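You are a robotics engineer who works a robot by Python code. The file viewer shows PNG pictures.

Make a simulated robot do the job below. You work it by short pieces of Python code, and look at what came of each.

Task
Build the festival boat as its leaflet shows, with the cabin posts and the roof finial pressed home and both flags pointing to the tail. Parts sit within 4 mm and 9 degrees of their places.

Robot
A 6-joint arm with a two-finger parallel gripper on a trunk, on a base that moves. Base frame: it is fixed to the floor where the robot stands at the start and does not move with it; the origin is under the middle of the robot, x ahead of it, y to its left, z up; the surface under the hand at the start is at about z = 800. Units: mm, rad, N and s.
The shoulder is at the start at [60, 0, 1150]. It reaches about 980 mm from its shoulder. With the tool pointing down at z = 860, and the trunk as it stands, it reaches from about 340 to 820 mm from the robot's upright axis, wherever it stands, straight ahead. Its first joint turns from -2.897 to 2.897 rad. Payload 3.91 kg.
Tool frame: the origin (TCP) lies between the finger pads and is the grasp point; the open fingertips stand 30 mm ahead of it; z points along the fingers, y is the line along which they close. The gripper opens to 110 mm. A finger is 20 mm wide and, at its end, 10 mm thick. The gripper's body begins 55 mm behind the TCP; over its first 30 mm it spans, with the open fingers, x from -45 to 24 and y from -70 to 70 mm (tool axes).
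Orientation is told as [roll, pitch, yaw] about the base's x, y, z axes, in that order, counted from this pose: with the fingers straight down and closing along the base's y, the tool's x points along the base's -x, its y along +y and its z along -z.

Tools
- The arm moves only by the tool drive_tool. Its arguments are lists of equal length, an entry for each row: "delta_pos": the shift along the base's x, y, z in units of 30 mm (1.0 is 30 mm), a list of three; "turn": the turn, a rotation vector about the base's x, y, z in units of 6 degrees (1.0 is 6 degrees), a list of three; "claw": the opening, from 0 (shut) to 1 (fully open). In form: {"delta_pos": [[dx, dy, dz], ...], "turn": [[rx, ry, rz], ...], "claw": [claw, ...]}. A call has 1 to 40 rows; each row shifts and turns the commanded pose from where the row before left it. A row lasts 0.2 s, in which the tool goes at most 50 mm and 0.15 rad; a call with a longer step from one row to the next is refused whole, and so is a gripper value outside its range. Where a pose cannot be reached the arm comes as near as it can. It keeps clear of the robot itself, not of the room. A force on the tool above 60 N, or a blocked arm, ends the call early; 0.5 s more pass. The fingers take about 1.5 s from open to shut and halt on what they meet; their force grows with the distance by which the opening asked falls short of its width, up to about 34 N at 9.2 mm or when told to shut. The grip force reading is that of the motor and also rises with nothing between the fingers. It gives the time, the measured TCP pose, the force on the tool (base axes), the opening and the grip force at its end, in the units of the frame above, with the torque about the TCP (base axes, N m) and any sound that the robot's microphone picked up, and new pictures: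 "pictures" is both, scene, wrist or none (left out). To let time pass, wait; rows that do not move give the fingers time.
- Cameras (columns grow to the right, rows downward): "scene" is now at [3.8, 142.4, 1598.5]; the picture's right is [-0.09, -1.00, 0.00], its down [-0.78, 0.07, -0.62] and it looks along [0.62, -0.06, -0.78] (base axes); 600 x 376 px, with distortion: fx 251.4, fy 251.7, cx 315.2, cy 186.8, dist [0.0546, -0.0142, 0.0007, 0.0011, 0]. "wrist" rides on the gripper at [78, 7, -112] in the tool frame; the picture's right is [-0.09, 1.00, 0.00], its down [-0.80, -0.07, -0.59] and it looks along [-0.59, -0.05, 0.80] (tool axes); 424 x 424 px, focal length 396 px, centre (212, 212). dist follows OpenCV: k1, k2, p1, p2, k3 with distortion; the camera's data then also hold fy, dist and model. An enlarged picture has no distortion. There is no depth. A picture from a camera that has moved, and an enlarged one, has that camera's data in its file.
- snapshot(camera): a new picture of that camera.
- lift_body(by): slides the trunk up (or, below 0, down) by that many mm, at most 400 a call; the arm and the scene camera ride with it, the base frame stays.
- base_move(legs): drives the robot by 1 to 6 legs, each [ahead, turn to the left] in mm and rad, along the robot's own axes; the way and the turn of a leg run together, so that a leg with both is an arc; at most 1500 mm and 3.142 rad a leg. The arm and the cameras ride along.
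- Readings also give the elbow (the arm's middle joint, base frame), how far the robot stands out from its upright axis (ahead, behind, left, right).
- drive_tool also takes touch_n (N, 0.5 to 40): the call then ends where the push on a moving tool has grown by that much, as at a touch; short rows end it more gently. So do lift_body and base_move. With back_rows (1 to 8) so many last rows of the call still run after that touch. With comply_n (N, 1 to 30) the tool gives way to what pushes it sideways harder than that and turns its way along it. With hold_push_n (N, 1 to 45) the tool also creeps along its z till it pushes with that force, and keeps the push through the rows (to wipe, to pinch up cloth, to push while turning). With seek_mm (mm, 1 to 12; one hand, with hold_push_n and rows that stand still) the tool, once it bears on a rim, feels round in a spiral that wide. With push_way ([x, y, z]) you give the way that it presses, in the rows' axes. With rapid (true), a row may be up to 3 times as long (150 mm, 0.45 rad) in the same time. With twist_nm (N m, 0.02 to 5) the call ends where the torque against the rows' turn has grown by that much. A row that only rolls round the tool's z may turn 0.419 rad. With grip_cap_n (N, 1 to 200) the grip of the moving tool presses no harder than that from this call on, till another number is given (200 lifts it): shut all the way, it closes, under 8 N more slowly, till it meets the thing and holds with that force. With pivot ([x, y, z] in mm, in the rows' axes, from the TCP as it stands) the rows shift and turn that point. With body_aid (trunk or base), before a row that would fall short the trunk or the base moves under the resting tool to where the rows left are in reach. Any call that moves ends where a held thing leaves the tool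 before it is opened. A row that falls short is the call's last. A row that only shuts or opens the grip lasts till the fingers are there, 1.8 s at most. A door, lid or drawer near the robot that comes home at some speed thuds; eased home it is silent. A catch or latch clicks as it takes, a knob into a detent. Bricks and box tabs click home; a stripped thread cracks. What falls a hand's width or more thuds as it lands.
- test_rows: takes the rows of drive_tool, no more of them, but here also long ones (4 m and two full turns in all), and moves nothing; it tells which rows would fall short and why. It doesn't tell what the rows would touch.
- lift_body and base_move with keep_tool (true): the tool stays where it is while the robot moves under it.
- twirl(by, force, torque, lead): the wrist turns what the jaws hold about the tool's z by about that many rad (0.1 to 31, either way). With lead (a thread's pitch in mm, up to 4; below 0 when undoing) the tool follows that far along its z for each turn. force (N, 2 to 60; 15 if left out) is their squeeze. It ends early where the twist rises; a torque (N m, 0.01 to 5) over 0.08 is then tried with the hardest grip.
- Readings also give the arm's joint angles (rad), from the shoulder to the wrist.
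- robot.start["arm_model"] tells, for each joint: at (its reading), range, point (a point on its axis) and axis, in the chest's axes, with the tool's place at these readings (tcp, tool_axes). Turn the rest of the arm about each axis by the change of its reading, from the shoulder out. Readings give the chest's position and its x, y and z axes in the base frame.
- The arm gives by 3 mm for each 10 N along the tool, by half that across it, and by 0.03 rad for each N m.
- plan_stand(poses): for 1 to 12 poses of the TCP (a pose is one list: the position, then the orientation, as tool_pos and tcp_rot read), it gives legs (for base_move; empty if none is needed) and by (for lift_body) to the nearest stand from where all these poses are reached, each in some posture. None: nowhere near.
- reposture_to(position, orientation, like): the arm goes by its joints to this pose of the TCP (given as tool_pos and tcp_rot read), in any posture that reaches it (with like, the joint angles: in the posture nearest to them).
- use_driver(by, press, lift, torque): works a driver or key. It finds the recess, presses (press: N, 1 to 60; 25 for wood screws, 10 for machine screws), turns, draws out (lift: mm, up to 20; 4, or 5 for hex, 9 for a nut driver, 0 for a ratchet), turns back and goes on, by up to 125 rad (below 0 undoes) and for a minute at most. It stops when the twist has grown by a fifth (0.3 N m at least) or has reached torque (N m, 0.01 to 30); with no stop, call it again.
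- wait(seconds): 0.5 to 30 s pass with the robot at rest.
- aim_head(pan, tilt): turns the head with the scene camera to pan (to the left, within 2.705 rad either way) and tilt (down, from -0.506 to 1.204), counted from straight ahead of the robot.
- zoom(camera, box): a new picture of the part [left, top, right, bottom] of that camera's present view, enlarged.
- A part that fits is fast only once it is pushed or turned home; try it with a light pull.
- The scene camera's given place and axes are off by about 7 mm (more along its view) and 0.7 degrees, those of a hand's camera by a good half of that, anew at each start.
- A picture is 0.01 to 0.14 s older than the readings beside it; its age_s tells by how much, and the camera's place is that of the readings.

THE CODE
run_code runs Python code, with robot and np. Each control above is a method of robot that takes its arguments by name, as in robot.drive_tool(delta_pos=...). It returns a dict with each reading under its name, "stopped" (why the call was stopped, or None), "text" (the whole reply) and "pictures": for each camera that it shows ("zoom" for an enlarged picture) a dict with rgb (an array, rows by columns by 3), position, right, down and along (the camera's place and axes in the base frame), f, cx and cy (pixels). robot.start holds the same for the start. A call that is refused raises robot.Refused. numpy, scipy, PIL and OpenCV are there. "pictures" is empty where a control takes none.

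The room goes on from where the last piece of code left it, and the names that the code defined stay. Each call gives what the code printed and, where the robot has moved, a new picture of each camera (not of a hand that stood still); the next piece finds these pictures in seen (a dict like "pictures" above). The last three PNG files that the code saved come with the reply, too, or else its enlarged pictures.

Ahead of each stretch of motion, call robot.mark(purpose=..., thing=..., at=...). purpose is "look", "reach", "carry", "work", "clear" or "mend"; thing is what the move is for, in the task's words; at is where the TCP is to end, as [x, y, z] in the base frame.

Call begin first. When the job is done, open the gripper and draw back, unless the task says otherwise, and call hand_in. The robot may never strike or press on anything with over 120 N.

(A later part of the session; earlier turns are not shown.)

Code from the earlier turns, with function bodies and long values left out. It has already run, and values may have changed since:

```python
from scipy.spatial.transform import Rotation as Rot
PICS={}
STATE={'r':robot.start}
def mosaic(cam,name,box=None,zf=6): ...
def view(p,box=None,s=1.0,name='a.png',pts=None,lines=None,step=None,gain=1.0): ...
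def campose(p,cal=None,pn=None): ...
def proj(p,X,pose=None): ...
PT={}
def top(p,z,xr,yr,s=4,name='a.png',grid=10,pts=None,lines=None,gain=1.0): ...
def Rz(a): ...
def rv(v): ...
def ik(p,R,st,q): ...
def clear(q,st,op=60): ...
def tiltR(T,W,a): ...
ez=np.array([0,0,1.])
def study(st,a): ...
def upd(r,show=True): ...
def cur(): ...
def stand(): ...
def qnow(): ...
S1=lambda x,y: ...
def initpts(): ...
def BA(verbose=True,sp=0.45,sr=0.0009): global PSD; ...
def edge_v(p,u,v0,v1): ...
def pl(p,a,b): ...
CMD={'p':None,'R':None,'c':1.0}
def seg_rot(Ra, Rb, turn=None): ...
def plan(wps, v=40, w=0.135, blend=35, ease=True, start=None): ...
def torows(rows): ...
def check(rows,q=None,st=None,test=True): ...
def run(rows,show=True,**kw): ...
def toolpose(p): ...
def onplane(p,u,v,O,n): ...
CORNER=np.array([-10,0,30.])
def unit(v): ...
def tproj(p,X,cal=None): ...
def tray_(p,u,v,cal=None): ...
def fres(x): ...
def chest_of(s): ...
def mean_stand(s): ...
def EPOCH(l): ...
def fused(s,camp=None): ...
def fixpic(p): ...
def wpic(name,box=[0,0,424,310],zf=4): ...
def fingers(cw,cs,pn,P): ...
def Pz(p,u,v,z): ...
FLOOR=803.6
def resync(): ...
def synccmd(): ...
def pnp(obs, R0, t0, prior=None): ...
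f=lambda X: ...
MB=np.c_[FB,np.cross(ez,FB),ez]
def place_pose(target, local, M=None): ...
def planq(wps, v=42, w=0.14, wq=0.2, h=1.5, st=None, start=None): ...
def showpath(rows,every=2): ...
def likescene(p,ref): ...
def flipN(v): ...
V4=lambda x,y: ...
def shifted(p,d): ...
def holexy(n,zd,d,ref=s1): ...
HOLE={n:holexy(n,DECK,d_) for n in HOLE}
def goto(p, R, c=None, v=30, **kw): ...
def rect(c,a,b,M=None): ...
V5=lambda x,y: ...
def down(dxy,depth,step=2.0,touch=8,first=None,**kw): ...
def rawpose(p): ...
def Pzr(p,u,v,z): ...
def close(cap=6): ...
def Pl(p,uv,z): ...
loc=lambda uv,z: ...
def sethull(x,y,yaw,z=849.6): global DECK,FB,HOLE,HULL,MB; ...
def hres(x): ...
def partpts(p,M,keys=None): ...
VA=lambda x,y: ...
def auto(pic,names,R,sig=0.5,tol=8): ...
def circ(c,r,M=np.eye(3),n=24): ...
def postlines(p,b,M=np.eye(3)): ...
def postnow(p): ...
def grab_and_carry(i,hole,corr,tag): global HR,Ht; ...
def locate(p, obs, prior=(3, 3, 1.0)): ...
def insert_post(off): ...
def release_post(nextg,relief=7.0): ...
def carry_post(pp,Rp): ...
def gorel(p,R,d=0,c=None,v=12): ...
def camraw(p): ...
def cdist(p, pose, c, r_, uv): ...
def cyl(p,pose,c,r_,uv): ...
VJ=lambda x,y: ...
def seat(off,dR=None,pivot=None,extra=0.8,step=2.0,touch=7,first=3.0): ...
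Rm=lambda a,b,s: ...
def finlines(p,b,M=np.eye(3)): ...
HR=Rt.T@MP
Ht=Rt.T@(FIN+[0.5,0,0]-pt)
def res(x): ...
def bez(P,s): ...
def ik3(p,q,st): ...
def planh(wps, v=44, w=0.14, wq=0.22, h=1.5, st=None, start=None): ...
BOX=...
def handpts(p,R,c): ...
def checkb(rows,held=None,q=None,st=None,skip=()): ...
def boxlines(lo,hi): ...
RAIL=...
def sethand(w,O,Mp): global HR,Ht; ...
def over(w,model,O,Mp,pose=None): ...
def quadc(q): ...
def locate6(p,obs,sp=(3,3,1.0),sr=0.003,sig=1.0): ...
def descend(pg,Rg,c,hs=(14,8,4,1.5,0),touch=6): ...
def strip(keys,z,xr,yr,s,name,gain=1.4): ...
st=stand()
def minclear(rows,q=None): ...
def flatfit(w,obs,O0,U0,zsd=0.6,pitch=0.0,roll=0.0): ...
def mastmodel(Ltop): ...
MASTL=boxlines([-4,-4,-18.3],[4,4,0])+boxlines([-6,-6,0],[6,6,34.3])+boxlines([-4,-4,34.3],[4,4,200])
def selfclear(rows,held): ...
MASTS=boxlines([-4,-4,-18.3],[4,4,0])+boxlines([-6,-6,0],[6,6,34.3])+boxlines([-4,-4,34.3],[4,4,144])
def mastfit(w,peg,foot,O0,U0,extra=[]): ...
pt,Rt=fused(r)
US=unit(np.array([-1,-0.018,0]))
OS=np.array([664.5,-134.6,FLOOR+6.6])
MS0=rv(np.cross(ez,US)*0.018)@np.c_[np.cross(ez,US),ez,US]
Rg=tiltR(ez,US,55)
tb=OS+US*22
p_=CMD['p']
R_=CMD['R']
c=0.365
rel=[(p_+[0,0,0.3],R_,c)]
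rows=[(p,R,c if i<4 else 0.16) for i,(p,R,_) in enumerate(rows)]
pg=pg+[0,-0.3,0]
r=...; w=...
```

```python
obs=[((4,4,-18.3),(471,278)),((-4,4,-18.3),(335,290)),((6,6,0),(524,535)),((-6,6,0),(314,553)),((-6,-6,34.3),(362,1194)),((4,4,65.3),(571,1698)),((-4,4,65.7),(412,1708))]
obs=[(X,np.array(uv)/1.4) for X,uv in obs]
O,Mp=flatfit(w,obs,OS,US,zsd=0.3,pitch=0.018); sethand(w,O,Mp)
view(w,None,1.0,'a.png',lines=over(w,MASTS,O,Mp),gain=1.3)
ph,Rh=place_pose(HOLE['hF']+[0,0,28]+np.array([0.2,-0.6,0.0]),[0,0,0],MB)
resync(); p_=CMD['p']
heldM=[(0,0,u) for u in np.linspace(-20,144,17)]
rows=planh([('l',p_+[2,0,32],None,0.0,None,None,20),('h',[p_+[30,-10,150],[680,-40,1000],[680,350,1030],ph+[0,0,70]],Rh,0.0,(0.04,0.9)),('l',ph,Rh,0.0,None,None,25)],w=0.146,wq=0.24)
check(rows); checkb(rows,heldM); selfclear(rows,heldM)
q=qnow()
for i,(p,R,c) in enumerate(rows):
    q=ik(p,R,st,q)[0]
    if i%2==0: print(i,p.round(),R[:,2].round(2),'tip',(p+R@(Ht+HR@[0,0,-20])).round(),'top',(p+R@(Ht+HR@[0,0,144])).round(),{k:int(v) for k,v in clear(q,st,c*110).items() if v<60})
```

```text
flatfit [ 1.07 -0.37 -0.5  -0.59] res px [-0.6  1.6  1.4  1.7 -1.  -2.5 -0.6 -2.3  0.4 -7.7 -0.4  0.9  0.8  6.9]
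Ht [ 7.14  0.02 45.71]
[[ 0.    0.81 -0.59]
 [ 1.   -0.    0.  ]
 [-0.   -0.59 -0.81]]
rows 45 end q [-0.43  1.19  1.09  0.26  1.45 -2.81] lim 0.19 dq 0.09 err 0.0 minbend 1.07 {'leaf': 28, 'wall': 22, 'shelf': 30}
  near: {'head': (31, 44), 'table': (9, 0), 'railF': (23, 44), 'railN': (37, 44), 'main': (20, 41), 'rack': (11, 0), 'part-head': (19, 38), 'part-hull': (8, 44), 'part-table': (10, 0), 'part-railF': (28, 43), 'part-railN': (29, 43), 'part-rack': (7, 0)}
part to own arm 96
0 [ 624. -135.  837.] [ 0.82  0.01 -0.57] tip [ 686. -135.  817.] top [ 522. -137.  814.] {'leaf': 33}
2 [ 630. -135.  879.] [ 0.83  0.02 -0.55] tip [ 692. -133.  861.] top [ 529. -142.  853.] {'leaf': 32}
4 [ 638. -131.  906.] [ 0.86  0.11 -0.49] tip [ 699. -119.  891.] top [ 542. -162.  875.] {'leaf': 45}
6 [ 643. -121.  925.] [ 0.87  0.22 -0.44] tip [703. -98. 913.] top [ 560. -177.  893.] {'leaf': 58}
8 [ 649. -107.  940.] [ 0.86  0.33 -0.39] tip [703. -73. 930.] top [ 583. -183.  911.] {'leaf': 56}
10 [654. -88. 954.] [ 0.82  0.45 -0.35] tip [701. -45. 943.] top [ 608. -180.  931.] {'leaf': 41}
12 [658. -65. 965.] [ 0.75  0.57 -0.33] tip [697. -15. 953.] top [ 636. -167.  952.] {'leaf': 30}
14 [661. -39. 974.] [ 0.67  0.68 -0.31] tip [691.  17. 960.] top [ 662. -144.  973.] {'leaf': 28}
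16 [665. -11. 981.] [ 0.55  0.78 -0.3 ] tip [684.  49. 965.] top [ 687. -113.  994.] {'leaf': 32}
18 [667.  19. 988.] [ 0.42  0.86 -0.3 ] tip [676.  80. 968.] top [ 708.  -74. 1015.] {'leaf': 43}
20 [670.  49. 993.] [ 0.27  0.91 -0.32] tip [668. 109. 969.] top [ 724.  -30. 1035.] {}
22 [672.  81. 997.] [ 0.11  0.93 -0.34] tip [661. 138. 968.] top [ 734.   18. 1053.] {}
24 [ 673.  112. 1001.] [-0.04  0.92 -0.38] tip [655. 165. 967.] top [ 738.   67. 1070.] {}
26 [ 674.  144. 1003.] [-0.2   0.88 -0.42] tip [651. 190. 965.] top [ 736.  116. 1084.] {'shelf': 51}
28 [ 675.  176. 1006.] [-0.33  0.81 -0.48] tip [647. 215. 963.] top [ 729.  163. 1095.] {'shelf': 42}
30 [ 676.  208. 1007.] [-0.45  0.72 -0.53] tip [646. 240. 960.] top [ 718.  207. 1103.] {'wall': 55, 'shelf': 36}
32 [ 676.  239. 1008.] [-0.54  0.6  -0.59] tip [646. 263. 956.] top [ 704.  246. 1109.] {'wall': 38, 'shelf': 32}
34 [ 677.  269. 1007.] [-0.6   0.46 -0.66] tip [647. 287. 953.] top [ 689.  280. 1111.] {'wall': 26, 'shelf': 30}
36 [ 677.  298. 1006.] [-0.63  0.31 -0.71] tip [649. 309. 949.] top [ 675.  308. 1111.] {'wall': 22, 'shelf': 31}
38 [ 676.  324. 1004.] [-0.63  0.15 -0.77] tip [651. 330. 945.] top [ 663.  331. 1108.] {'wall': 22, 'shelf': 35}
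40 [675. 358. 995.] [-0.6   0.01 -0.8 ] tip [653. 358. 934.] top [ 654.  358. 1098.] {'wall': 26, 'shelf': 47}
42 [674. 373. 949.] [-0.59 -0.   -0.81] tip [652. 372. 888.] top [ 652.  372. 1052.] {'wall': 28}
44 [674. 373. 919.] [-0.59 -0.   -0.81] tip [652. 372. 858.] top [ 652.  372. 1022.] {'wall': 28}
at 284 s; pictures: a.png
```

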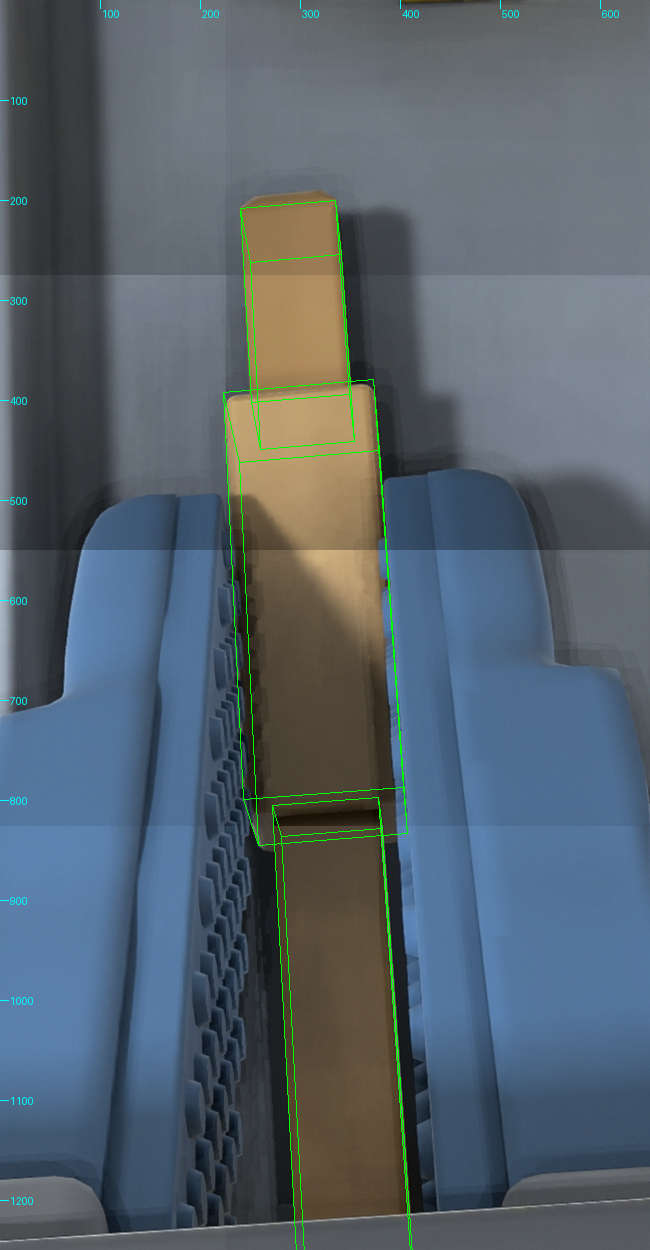

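```python
rows=planh([('l',p_+[2,0,24],None,0.0,None,None,22),('h',[p_+[40,-10,140],[700,-40,1010],[645,365,1050],ph+[0,0,40]],Rh,0.0,(0.0,0.93)),('l',ph,Rh,0.0,None,None,27)],w=0.149,wq=0.24,h=1.2)
check(rows); checkb(rows,heldM); mc=minclear(rows)
print(max(Rot.from_matrix(a[1]@b_[1].T).magnitude() for a,b_ in zip(rows[1:],rows)),[ (p+R@(Ht+HR@[0,0,-20])).round() for p,R,c in rows[-8:]], [ (p+R@(Ht+HR@[0,0,144])).round() for p,R,c in rows[:5]])
```

```text
rows 42 end q [-0.43  1.19  1.09  0.26  1.45 -2.81] lim 0.19 dq 0.09 err 0.0 minbend 1.08 {'leaf': 33, 'wall': 28, 'shelf': 29}
  near: {'head': (31, 41), 'table': (11, 0), 'railF': (23, 41), 'railN': (37, 41), 'main': (20, 39), 'rack': (13, 0), 'part-head': (15, 35), 'part-hull': (8, 41), 'part-table': (12, 0), 'part-railF': (28, 40), 'part-railN': (29, 40), 'part-rack': (7, 0)}
0.14607147070957605 [array([637., 320., 944.]), array([639., 331., 940.]), array([640., 341., 934.]), array([643., 350., 928.]), array([646., 359., 920.]), array([651., 371., 896.]), array([652., 372., 869.]), array([652., 372., 858.])] [array([ 522., -137.,  816.]), array([ 526., -141.,  833.]), array([ 533., -154.,  845.]), array([ 541., -165.,  855.]), array([ 551., -175.,  866.])]
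at 284 s; pictures: none, as the robot has not moved
```

```python
rows=planh([('l',p_+[2,0,24],None,0.0,None,None,22),('h',[p_+[40,-10,140],[700,-40,1010],[645,375,1055],ph+[0,0,50]],Rh,0.0,(0.0,0.93)),('l',ph,Rh,0.0,None,None,30)],w=0.149,wq=0.24,h=1.2)
check(rows); checkb(rows,heldM); mc=minclear(rows)
if min(mc.values())>24:
    robot.mark(purpose='carry',thing='short mast',at=[float(x) for x in ph-[0,0,28]])
    k=max(0,len(rows)-40)
    if k: r=run(rows[:k],show=False)
    r=run(rows[k:])
    w=wpic('m2k',[0,0,424,260],4); sP=mosaic('scene','sM2',[200,140,300,235]); likescene(sP,PICS['sD'])
    O,Mp=postnow(w); print(O,Mp)
    HL_=[proj(w,rect(HOLE[k],a,a),rawpose(w)) for k,a in (('hF',4.2),)]
    RL=over(w,RAIL[:12],(HOLE['hr1']+HOLE['hr2'])/2,MB)+over(w,RAIL[:12],(HOLE['hr3']+HOLE['hr4'])/2,MB)+over(w,MASTL[6:],HOLE['hM'],MB)
    view(w,None,1.0,'a.png',lines=over(w,MASTS,O,Mp)+HL_+RL,gain=1.2); view(sP,None,2.4,'b.png',gain=1.2,lines=over(sP,MASTS,O,Mp,campose(sP))+[proj(sP,rect(HOLE['hF'],4.2,4.2))])
```

```text
rows 42 end q [-0.43  1.19  1.09  0.26  1.45 -2.81] lim 0.19 dq 0.09 err 0.0 minbend 1.08 {'leaf': 33, 'wall': 28, 'shelf': 27}
  near: {'head': (31, 41), 'table': (11, 0), 'railF': (23, 41), 'railN': (37, 41), 'main': (20, 39), 'rack': (13, 0), 'part-head': (23, 35), 'part-hull': (8, 41), 'part-table': (12, 0), 'part-railF': (28, 40), 'part-railN': (29, 40), 'part-rack': (7, 0)}
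t=293.6 stop: None | p [673.7 373.1 919.4] rpy [-0.003, -0.631, -3.132] F [0.2, 0.1, -0.4] M [0.0, 0.0, 0.0] open 10.8 gf 30.5
    joints allow a turn about the tool's z of: [5.76, -0.175]
   err p [0.15 0.57 0.67] rot mrad [ 2.55  0.31 -0.29] q [-0.43  1.19  1.09  0.26  1.45 -2.81]
[652.27 373.1  878.08] [[ 0.01  1.   -0.  ]
 [-1.    0.01 -0.  ]
 [-0.    0.    1.  ]]
at 294 s; pictures: scene, wrist, a.png, b.png
```

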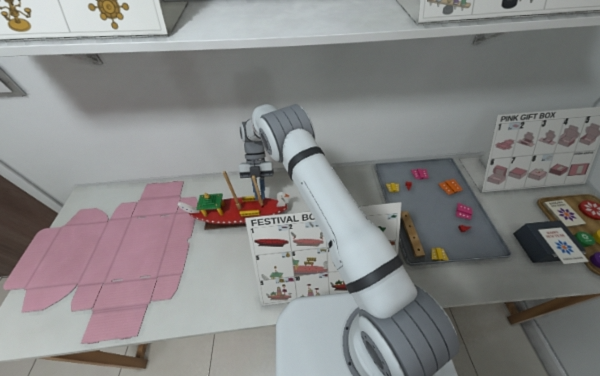

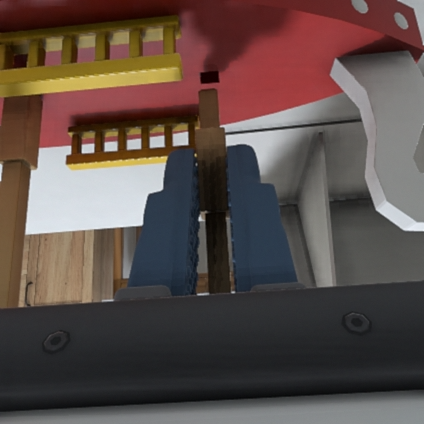

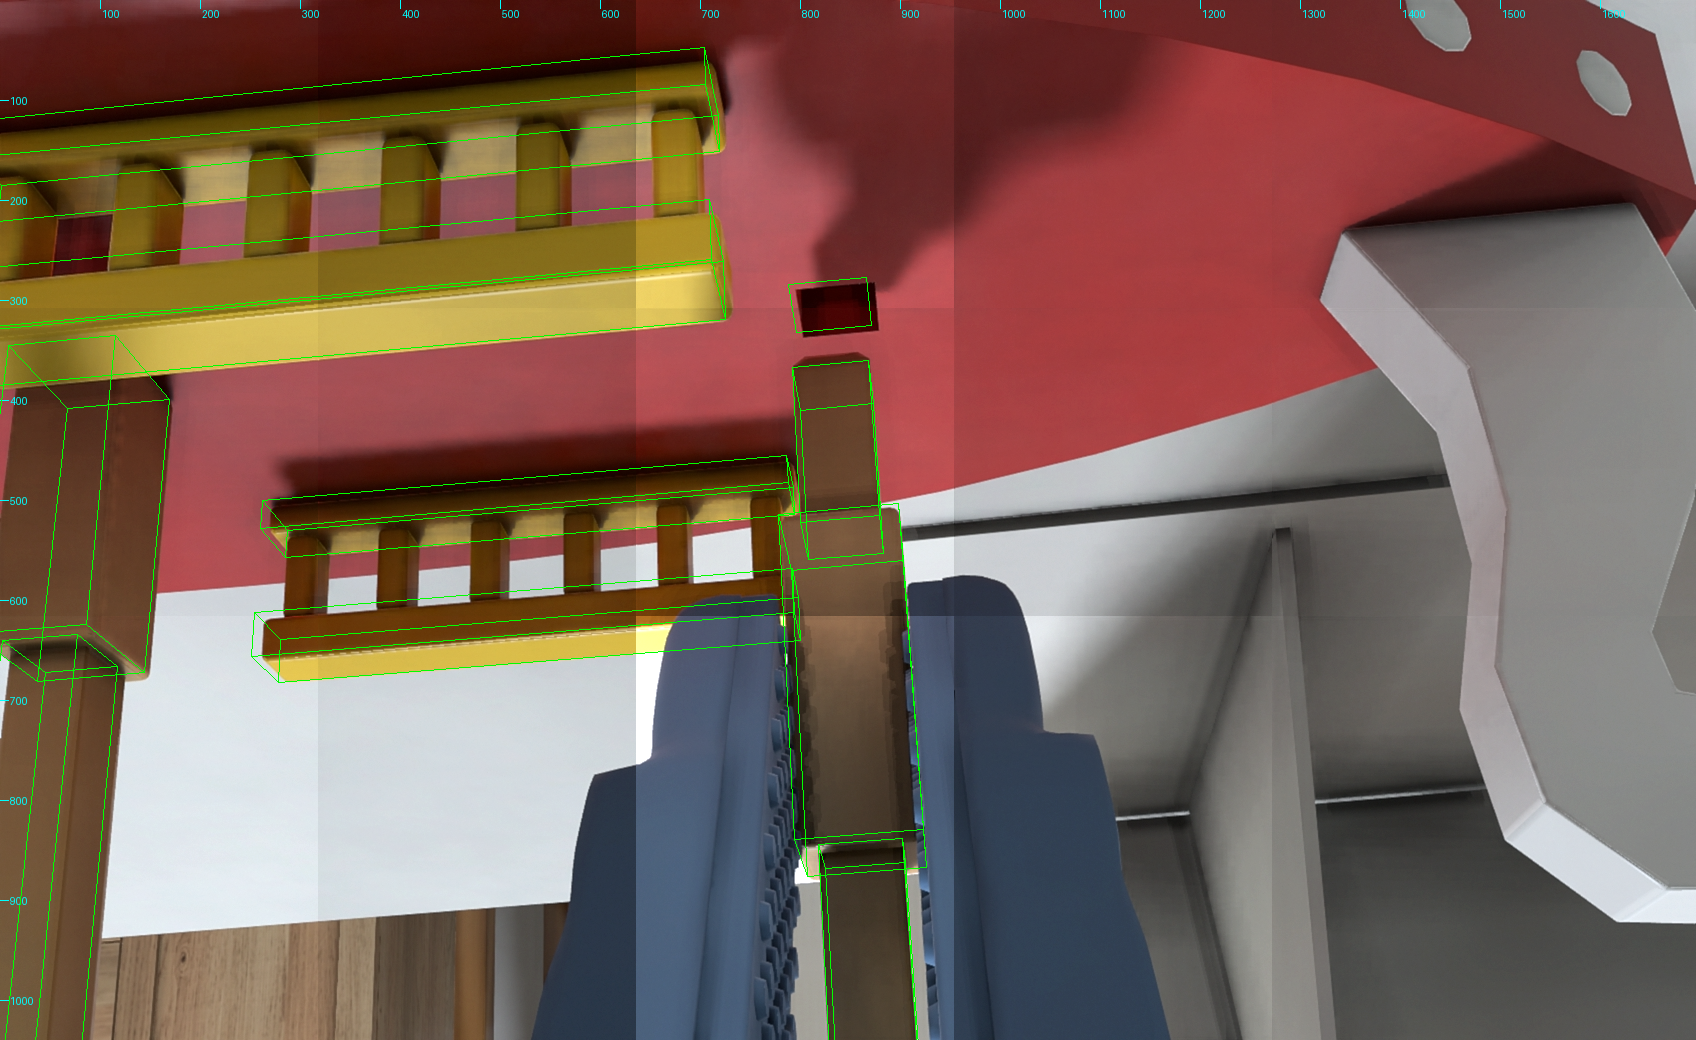

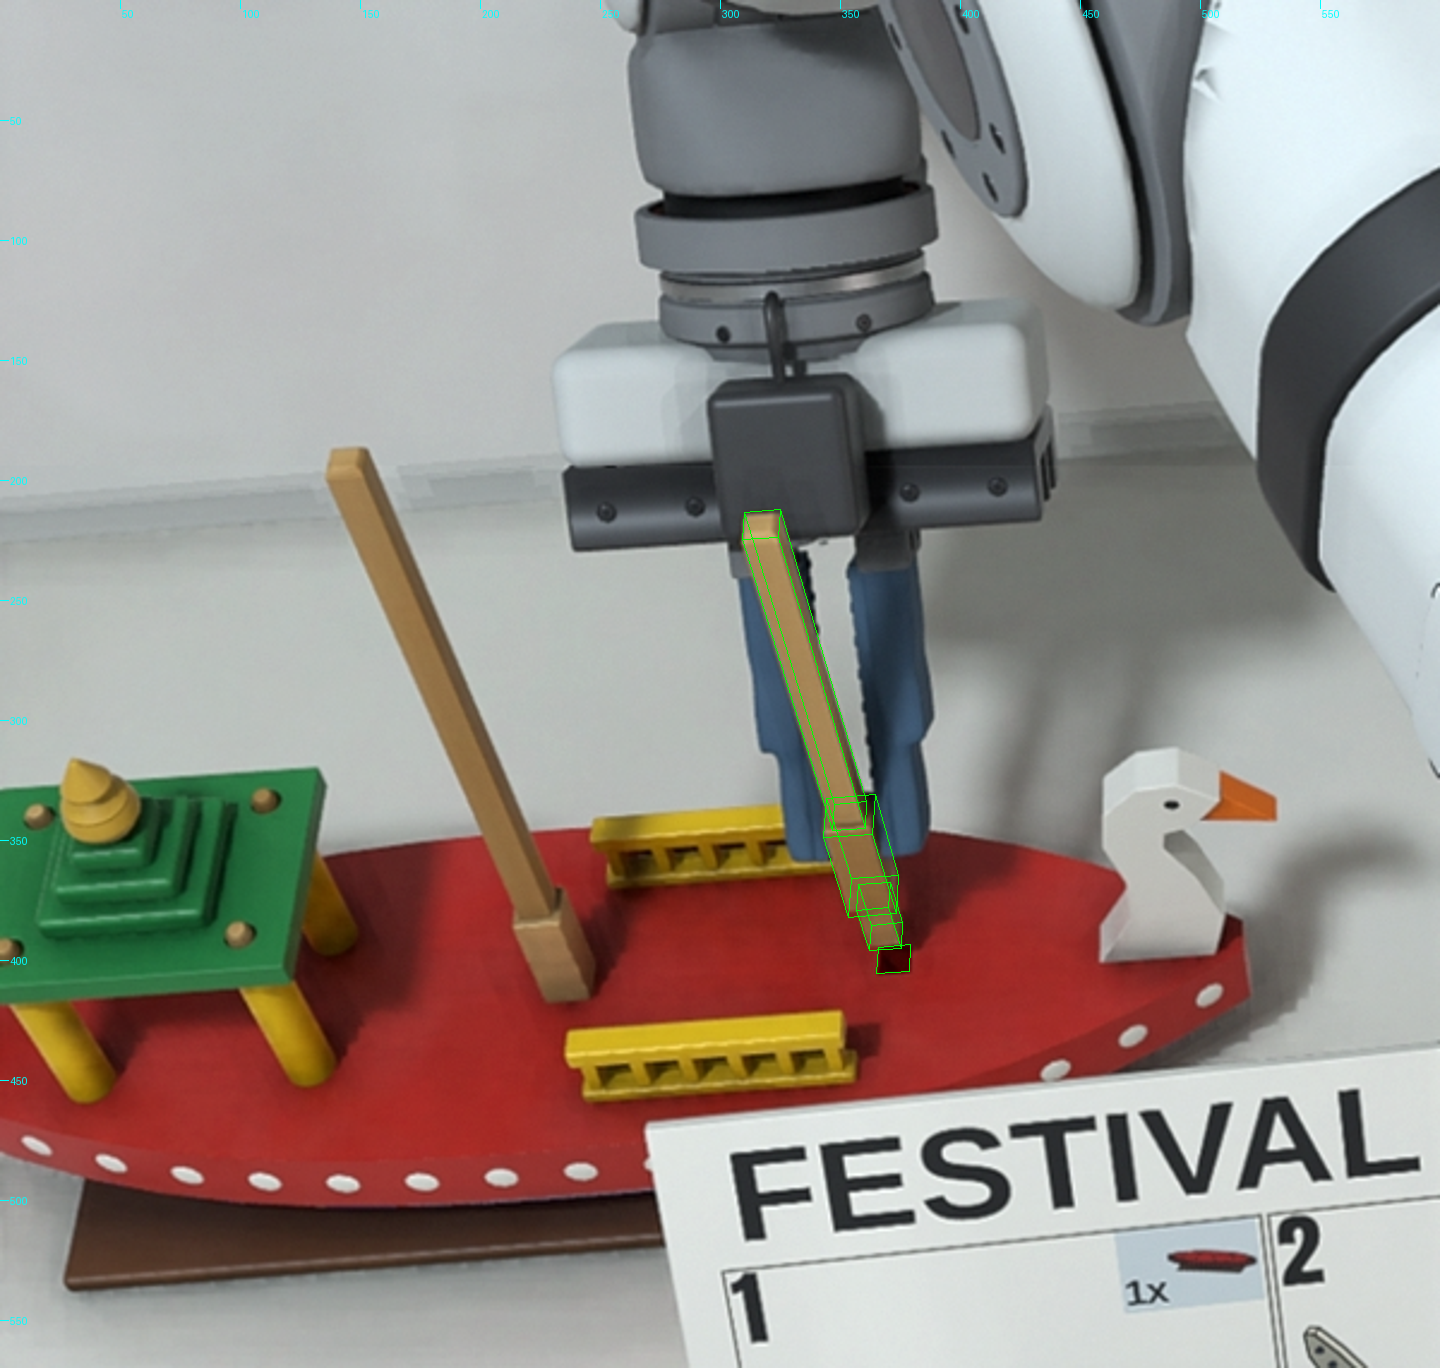

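```python
obs=[(HOLE['hF'],quadc([(796,289),(875,282),(879,330),(804,338)]))]
(pt,Rt),cp=locate6(w,obs,(0.7,3,0.5)); O=pt+Rt@Ht; Mp=Rt@HR
e=O+Mp@[0,0,-20]-HOLE['hF']; print(e)
r=seat(-e-[0,0,20],extra=1.5,step=2.4,touch=7)
w=wpic('m2l',[100,20,320,230],5); O,Mp=postnow(w); print(O)
view(w,None,1.0,'a.png',lines=over(w,MASTS,O,Mp),gain=1.5)
```

```text
locate6 [ 0.42  0.85 -0.29  0.07 -0.76 -0.01] res [-0.  -0.1] sd [0.51 0.24 0.38 2.99 2.87 3.  ]
[0.59 1.07 8.17]
t=295.4 stop: stopped in row 7: the force on the tool changed by as much as was asked; the commanded pose now lies on the row's line, as far along as the tool got | p [673.8 371.9 911.2] rpy [-0.003, -0.628, -3.132] F [-0.2, 0.8, 1.7] M [-0.01, 0.0, 0.01] open 10.8 gf 30.1
    joints allow a turn about the tool's z of: [5.76, -0.175] / stopped in row 7: the force on the tool changed by as much as was asked; the commanded pose now lies on the row's line, as far along as the tool got
   err p [ 0.84  0.44 22.15] rot mrad [ 2.58 -2.69 -0.28] q [-0.43  1.21  1.08  0.26  1.44 -2.81]
   moved [ 0.36 -1.14 -8.65] wanted [ -0.59  -1.07 -28.17]
[652.66 372.2  869.6 ]
at 295 s; pictures: scene, wrist, a.png
```

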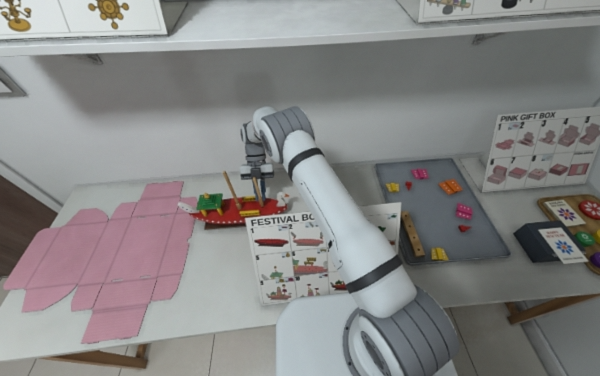

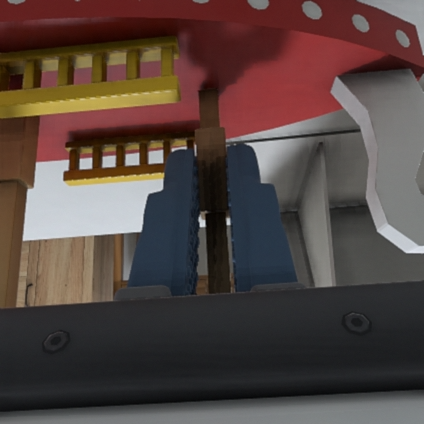

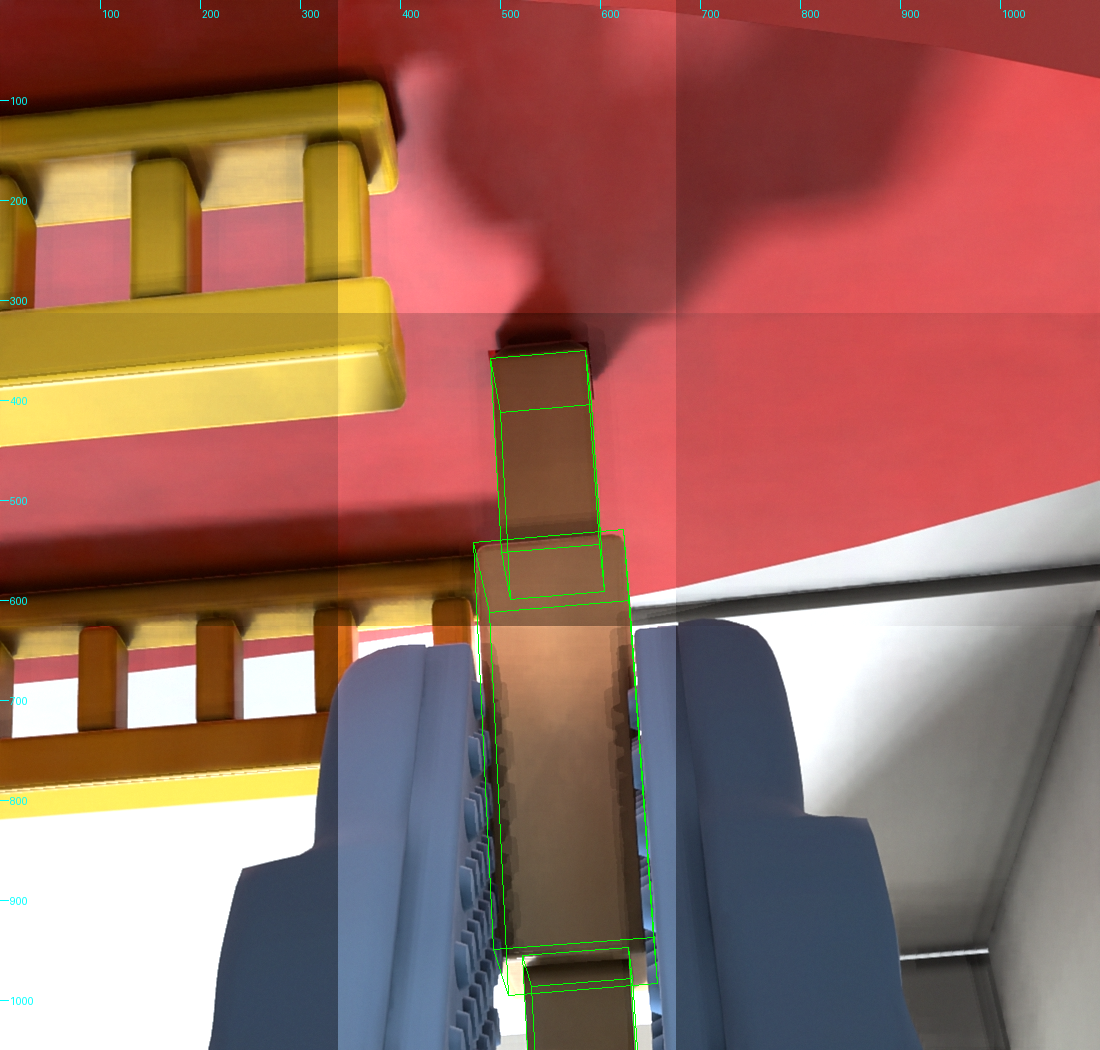

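```python
O,Mp=postnow(w)
tipl=[np.array([[a*2.5,b_*2.5,-20] for a,b_ in[(1,1),(1,-1),(-1,-1),(-1,1),(1,1)]])]
view(w,[450,300,640,450],8,'a.png',gain=2.2)
view(w,[450,300,640,450],8,'b.png',gain=2.2,lines=over(w,MASTS[:2]+tipl,O,Mp)+[proj(w,rect(O+Mp@[0,0,-20],4.2,4.2),rawpose(w))])
sP=mosaic('scene','sM3',[200,140,300,235]); likescene(sP,PICS['sD'])
view(sP,[335,350,410,420],14,'c.png',gain=1.5,lines=[proj(sP,rect(HOLE['hF'],4.2,4.2))])
```

```text
at 295 s; pictures: a.png, b.png, c.png
```

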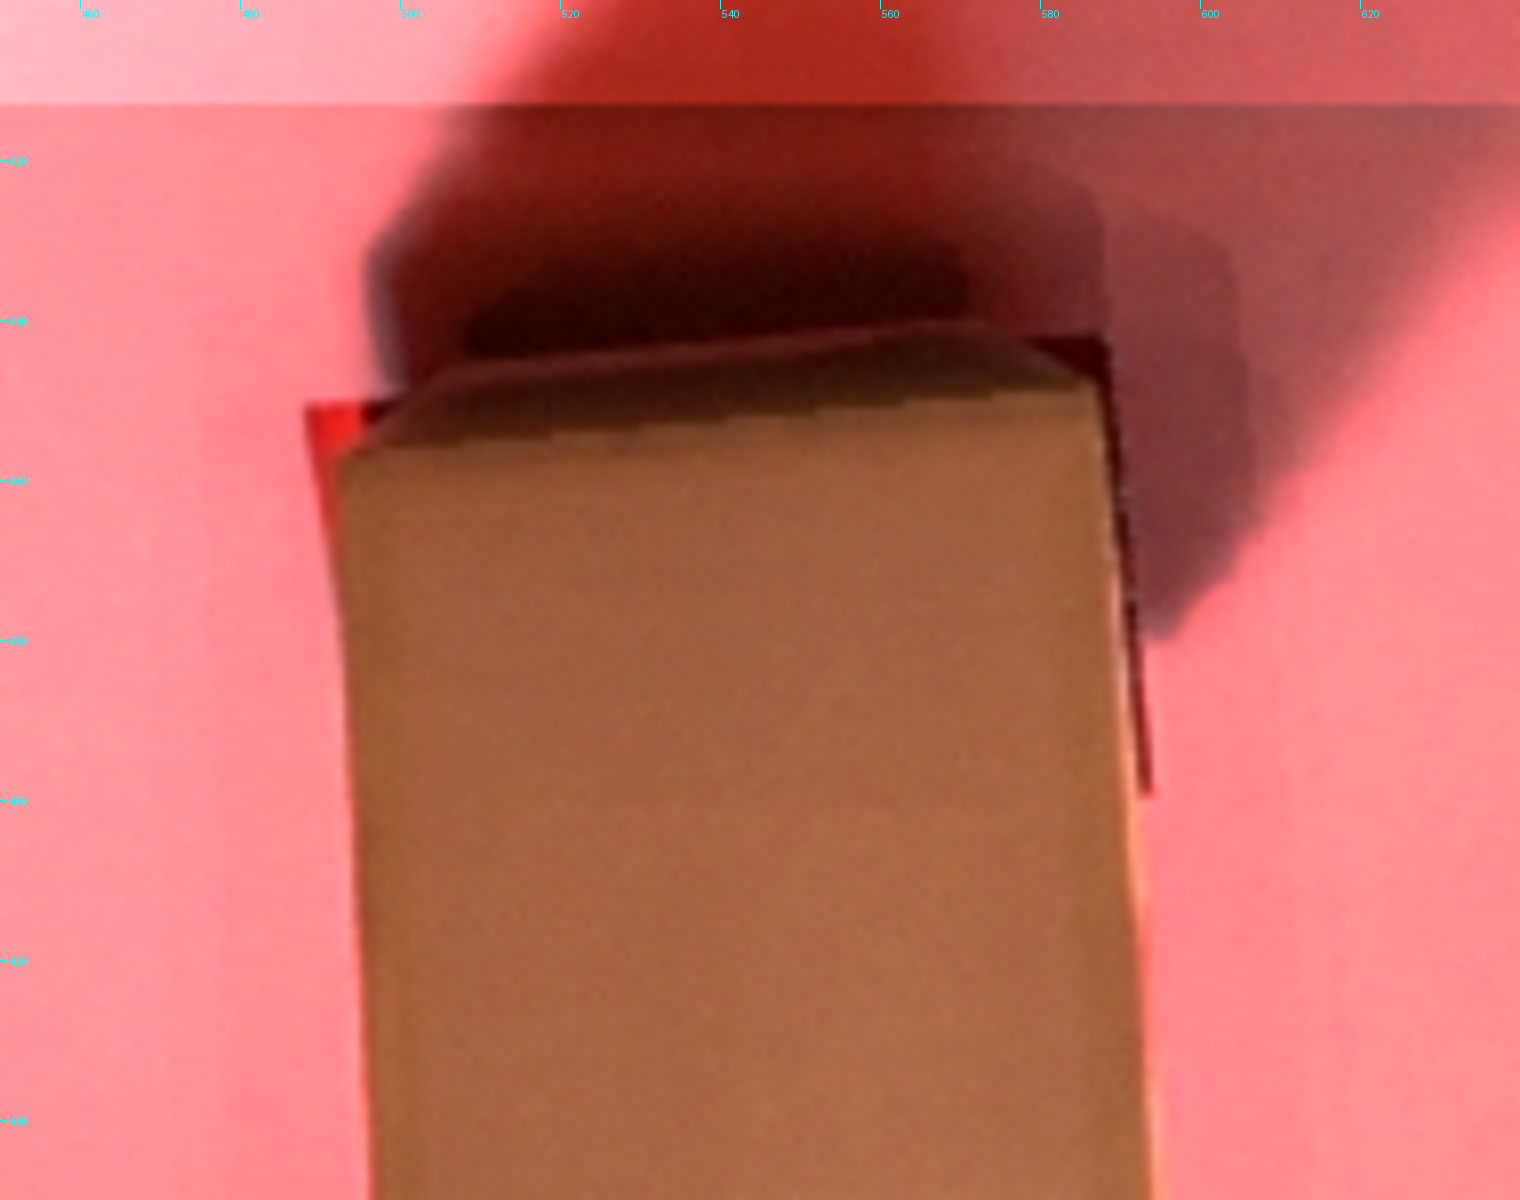

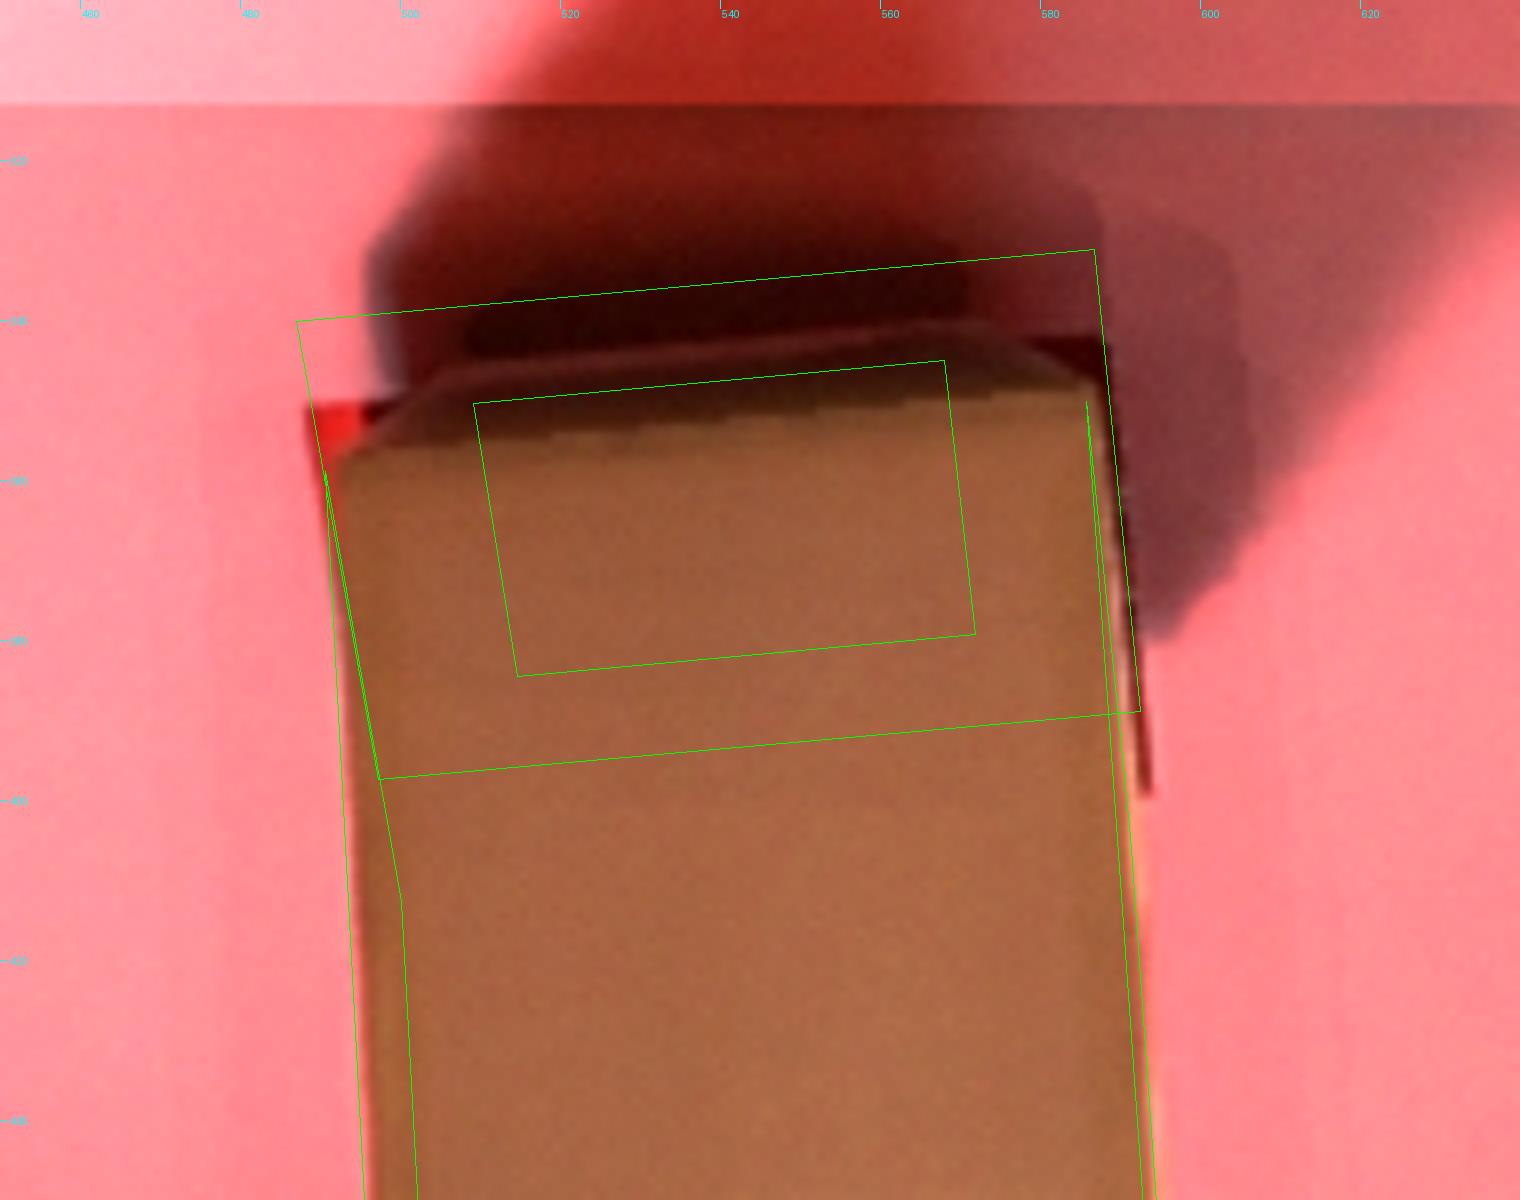

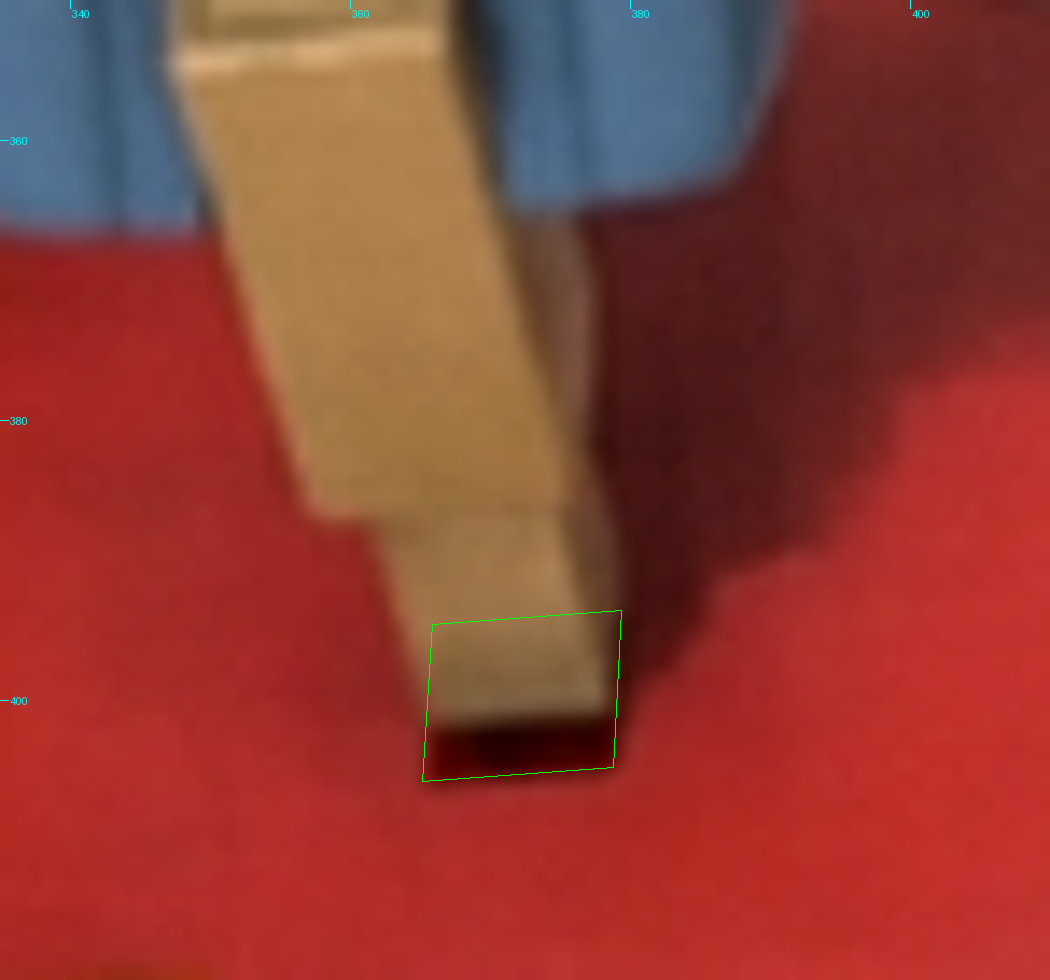

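```python
p_=CMD['p'].copy(); R_=CMD['R']; p0=fused(STATE['r'])[0]
rows=[(p_+[-1.2,0,0.6],R_,0.0),(p_+[-1.9,0,0.2],R_,0.0)]+[(p_+[-1.9,0,-z],R_,0.0) for z in (1.5,3,5,7.5,10,12.5,15,17.5,19.5,21,22)]
r=run(rows,touch_n=7); print('moved',fused(r)[0]-p0)
if r['stopped']: CMD['p']=np.array([rows[-1][0][0],rows[-1][0][1],p_[2]+fused(r)[0][2]-p0[2]]); CMD['R']=R_
w=wpic('m2m',[100,20,320,230],5); O,Mp=postnow(w); print(O)
view(w,None,1.0,'a.png',lines=over(w,MASTS,O,Mp),gain=1.5)
```

```text
t=298.2 stop: None | p [672.2 371.7 890.3] rpy [-0.005, -0.632, -3.133] F [2.1, 0.6, 5.8] M [0.07, 0.05, -0.02] open 10.8 gf 30.3
    joints allow a turn about the tool's z of: [5.76, -0.175]
   err p [1.14 0.24 2.22] rot mrad [ 4.16  1.32 -2.47] q [-0.43  1.24  1.07  0.26  1.41 -2.82]
moved [ -1.74   0.56 -19.67]
[650.85 372.6  850.08]
at 298 s; pictures: scene, wrist, a.png
```

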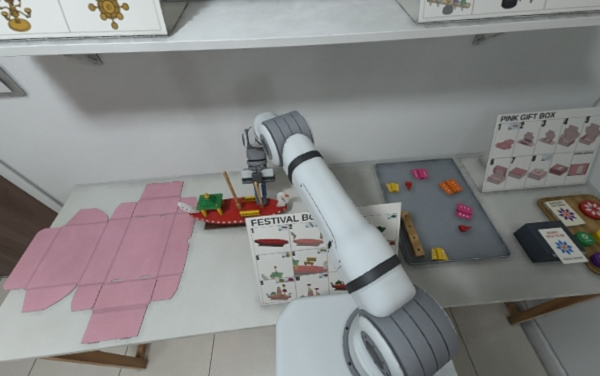

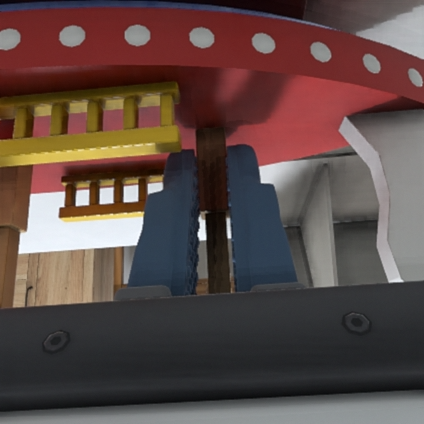

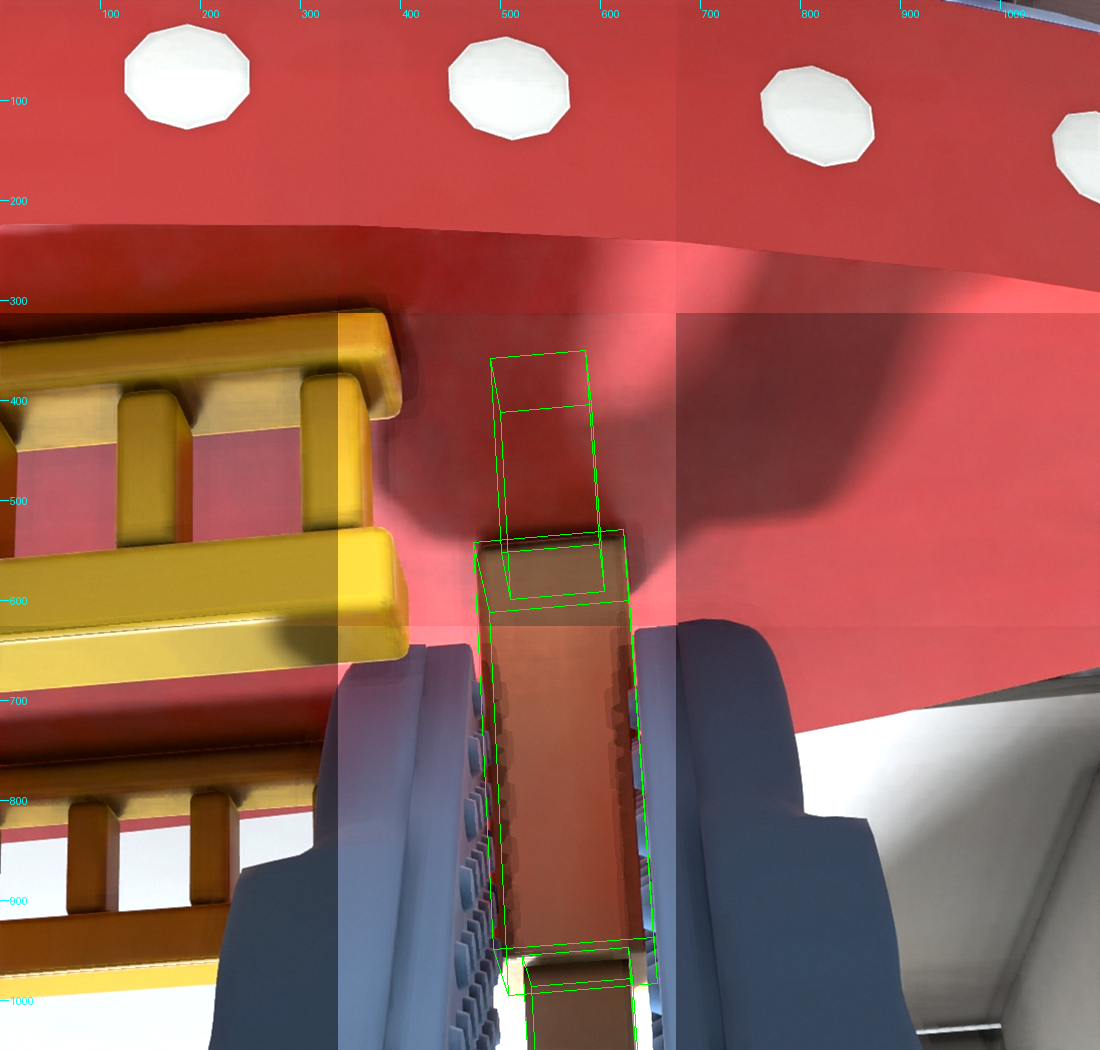

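```python
BOX['fore']=([646,367,849],[658,379,995])
sR=mosaic('scene','sR',[375,155,490,270]); likescene(sR,PICS['sD'])
top(sR,812,(660,840),(-440,-110),5.8,'a.png',grid=10,gain=1.3)
top(sR,812,(400,650),(-440,-180),6,'b.png',grid=10,gain=1.3)
print({k:v.round(1) for k,v in PT.items() if k[0] in 'ymo'})
```

```text
{'yn1': array([ 445.5, -214.2,  811.6]), 'yn2': array([ 435.6, -212.9,  811.5]), 'yn3': array([ 425.7, -211.5,  811.5]), 'yn4': array([ 441.3, -244.2,  811.6]), 'yn5': array([ 431.4, -242.7,  811.6]), 'yn6': array([ 421.5, -241.4,  811.7]), 'yf1': array([ 737. , -136.1,  811.8]), 'yf2': array([ 727. , -135.5,  811.8]), 'yf4': array([ 735.3, -166.2,  811.9]), 'yf5': array([ 725.2, -165.7,  811.9]), 'yf6': array([ 715.2, -165.2,  811.9]), 'o1': array([ 707.9, -362.8,  811.5]), 'o2': array([ 693.4, -366.9,  811.6]), 'yf3': array([ 717. , -135. ,  811.8]), 'mf1': array([ 779.5, -265.1,  811.2]), 'mf2': array([ 791.7, -265.3,  811.5]), 'mf3': array([ 804.2, -265.7,  811.6]), 'mf4': array([ 778. , -302.1,  811.5]), 'mf5': array([ 790.2, -302.3,  811.9]), 'mf6': array([ 803.3, -302.9,  811.2]), 'mn1': array([ 583.6, -365.1,  810.7]), 'mn2': array([ 577.4, -375.9,  810.9]), 'mn3': array([ 571.5, -386.9,  810.9]), 'mn4': array([ 615.6, -382.3,  811.8]), 'mn5': array([ 609.9, -393.7,  811.3]), 'mn6': array([ 603.6, -404.3,  811.7]), 'o0': array([ 722.8, -359.1,  810.9]), 'o3': array([ 705.4, -408. ,  811.3])}
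at 298 s; pictures: a.png, b.png
```

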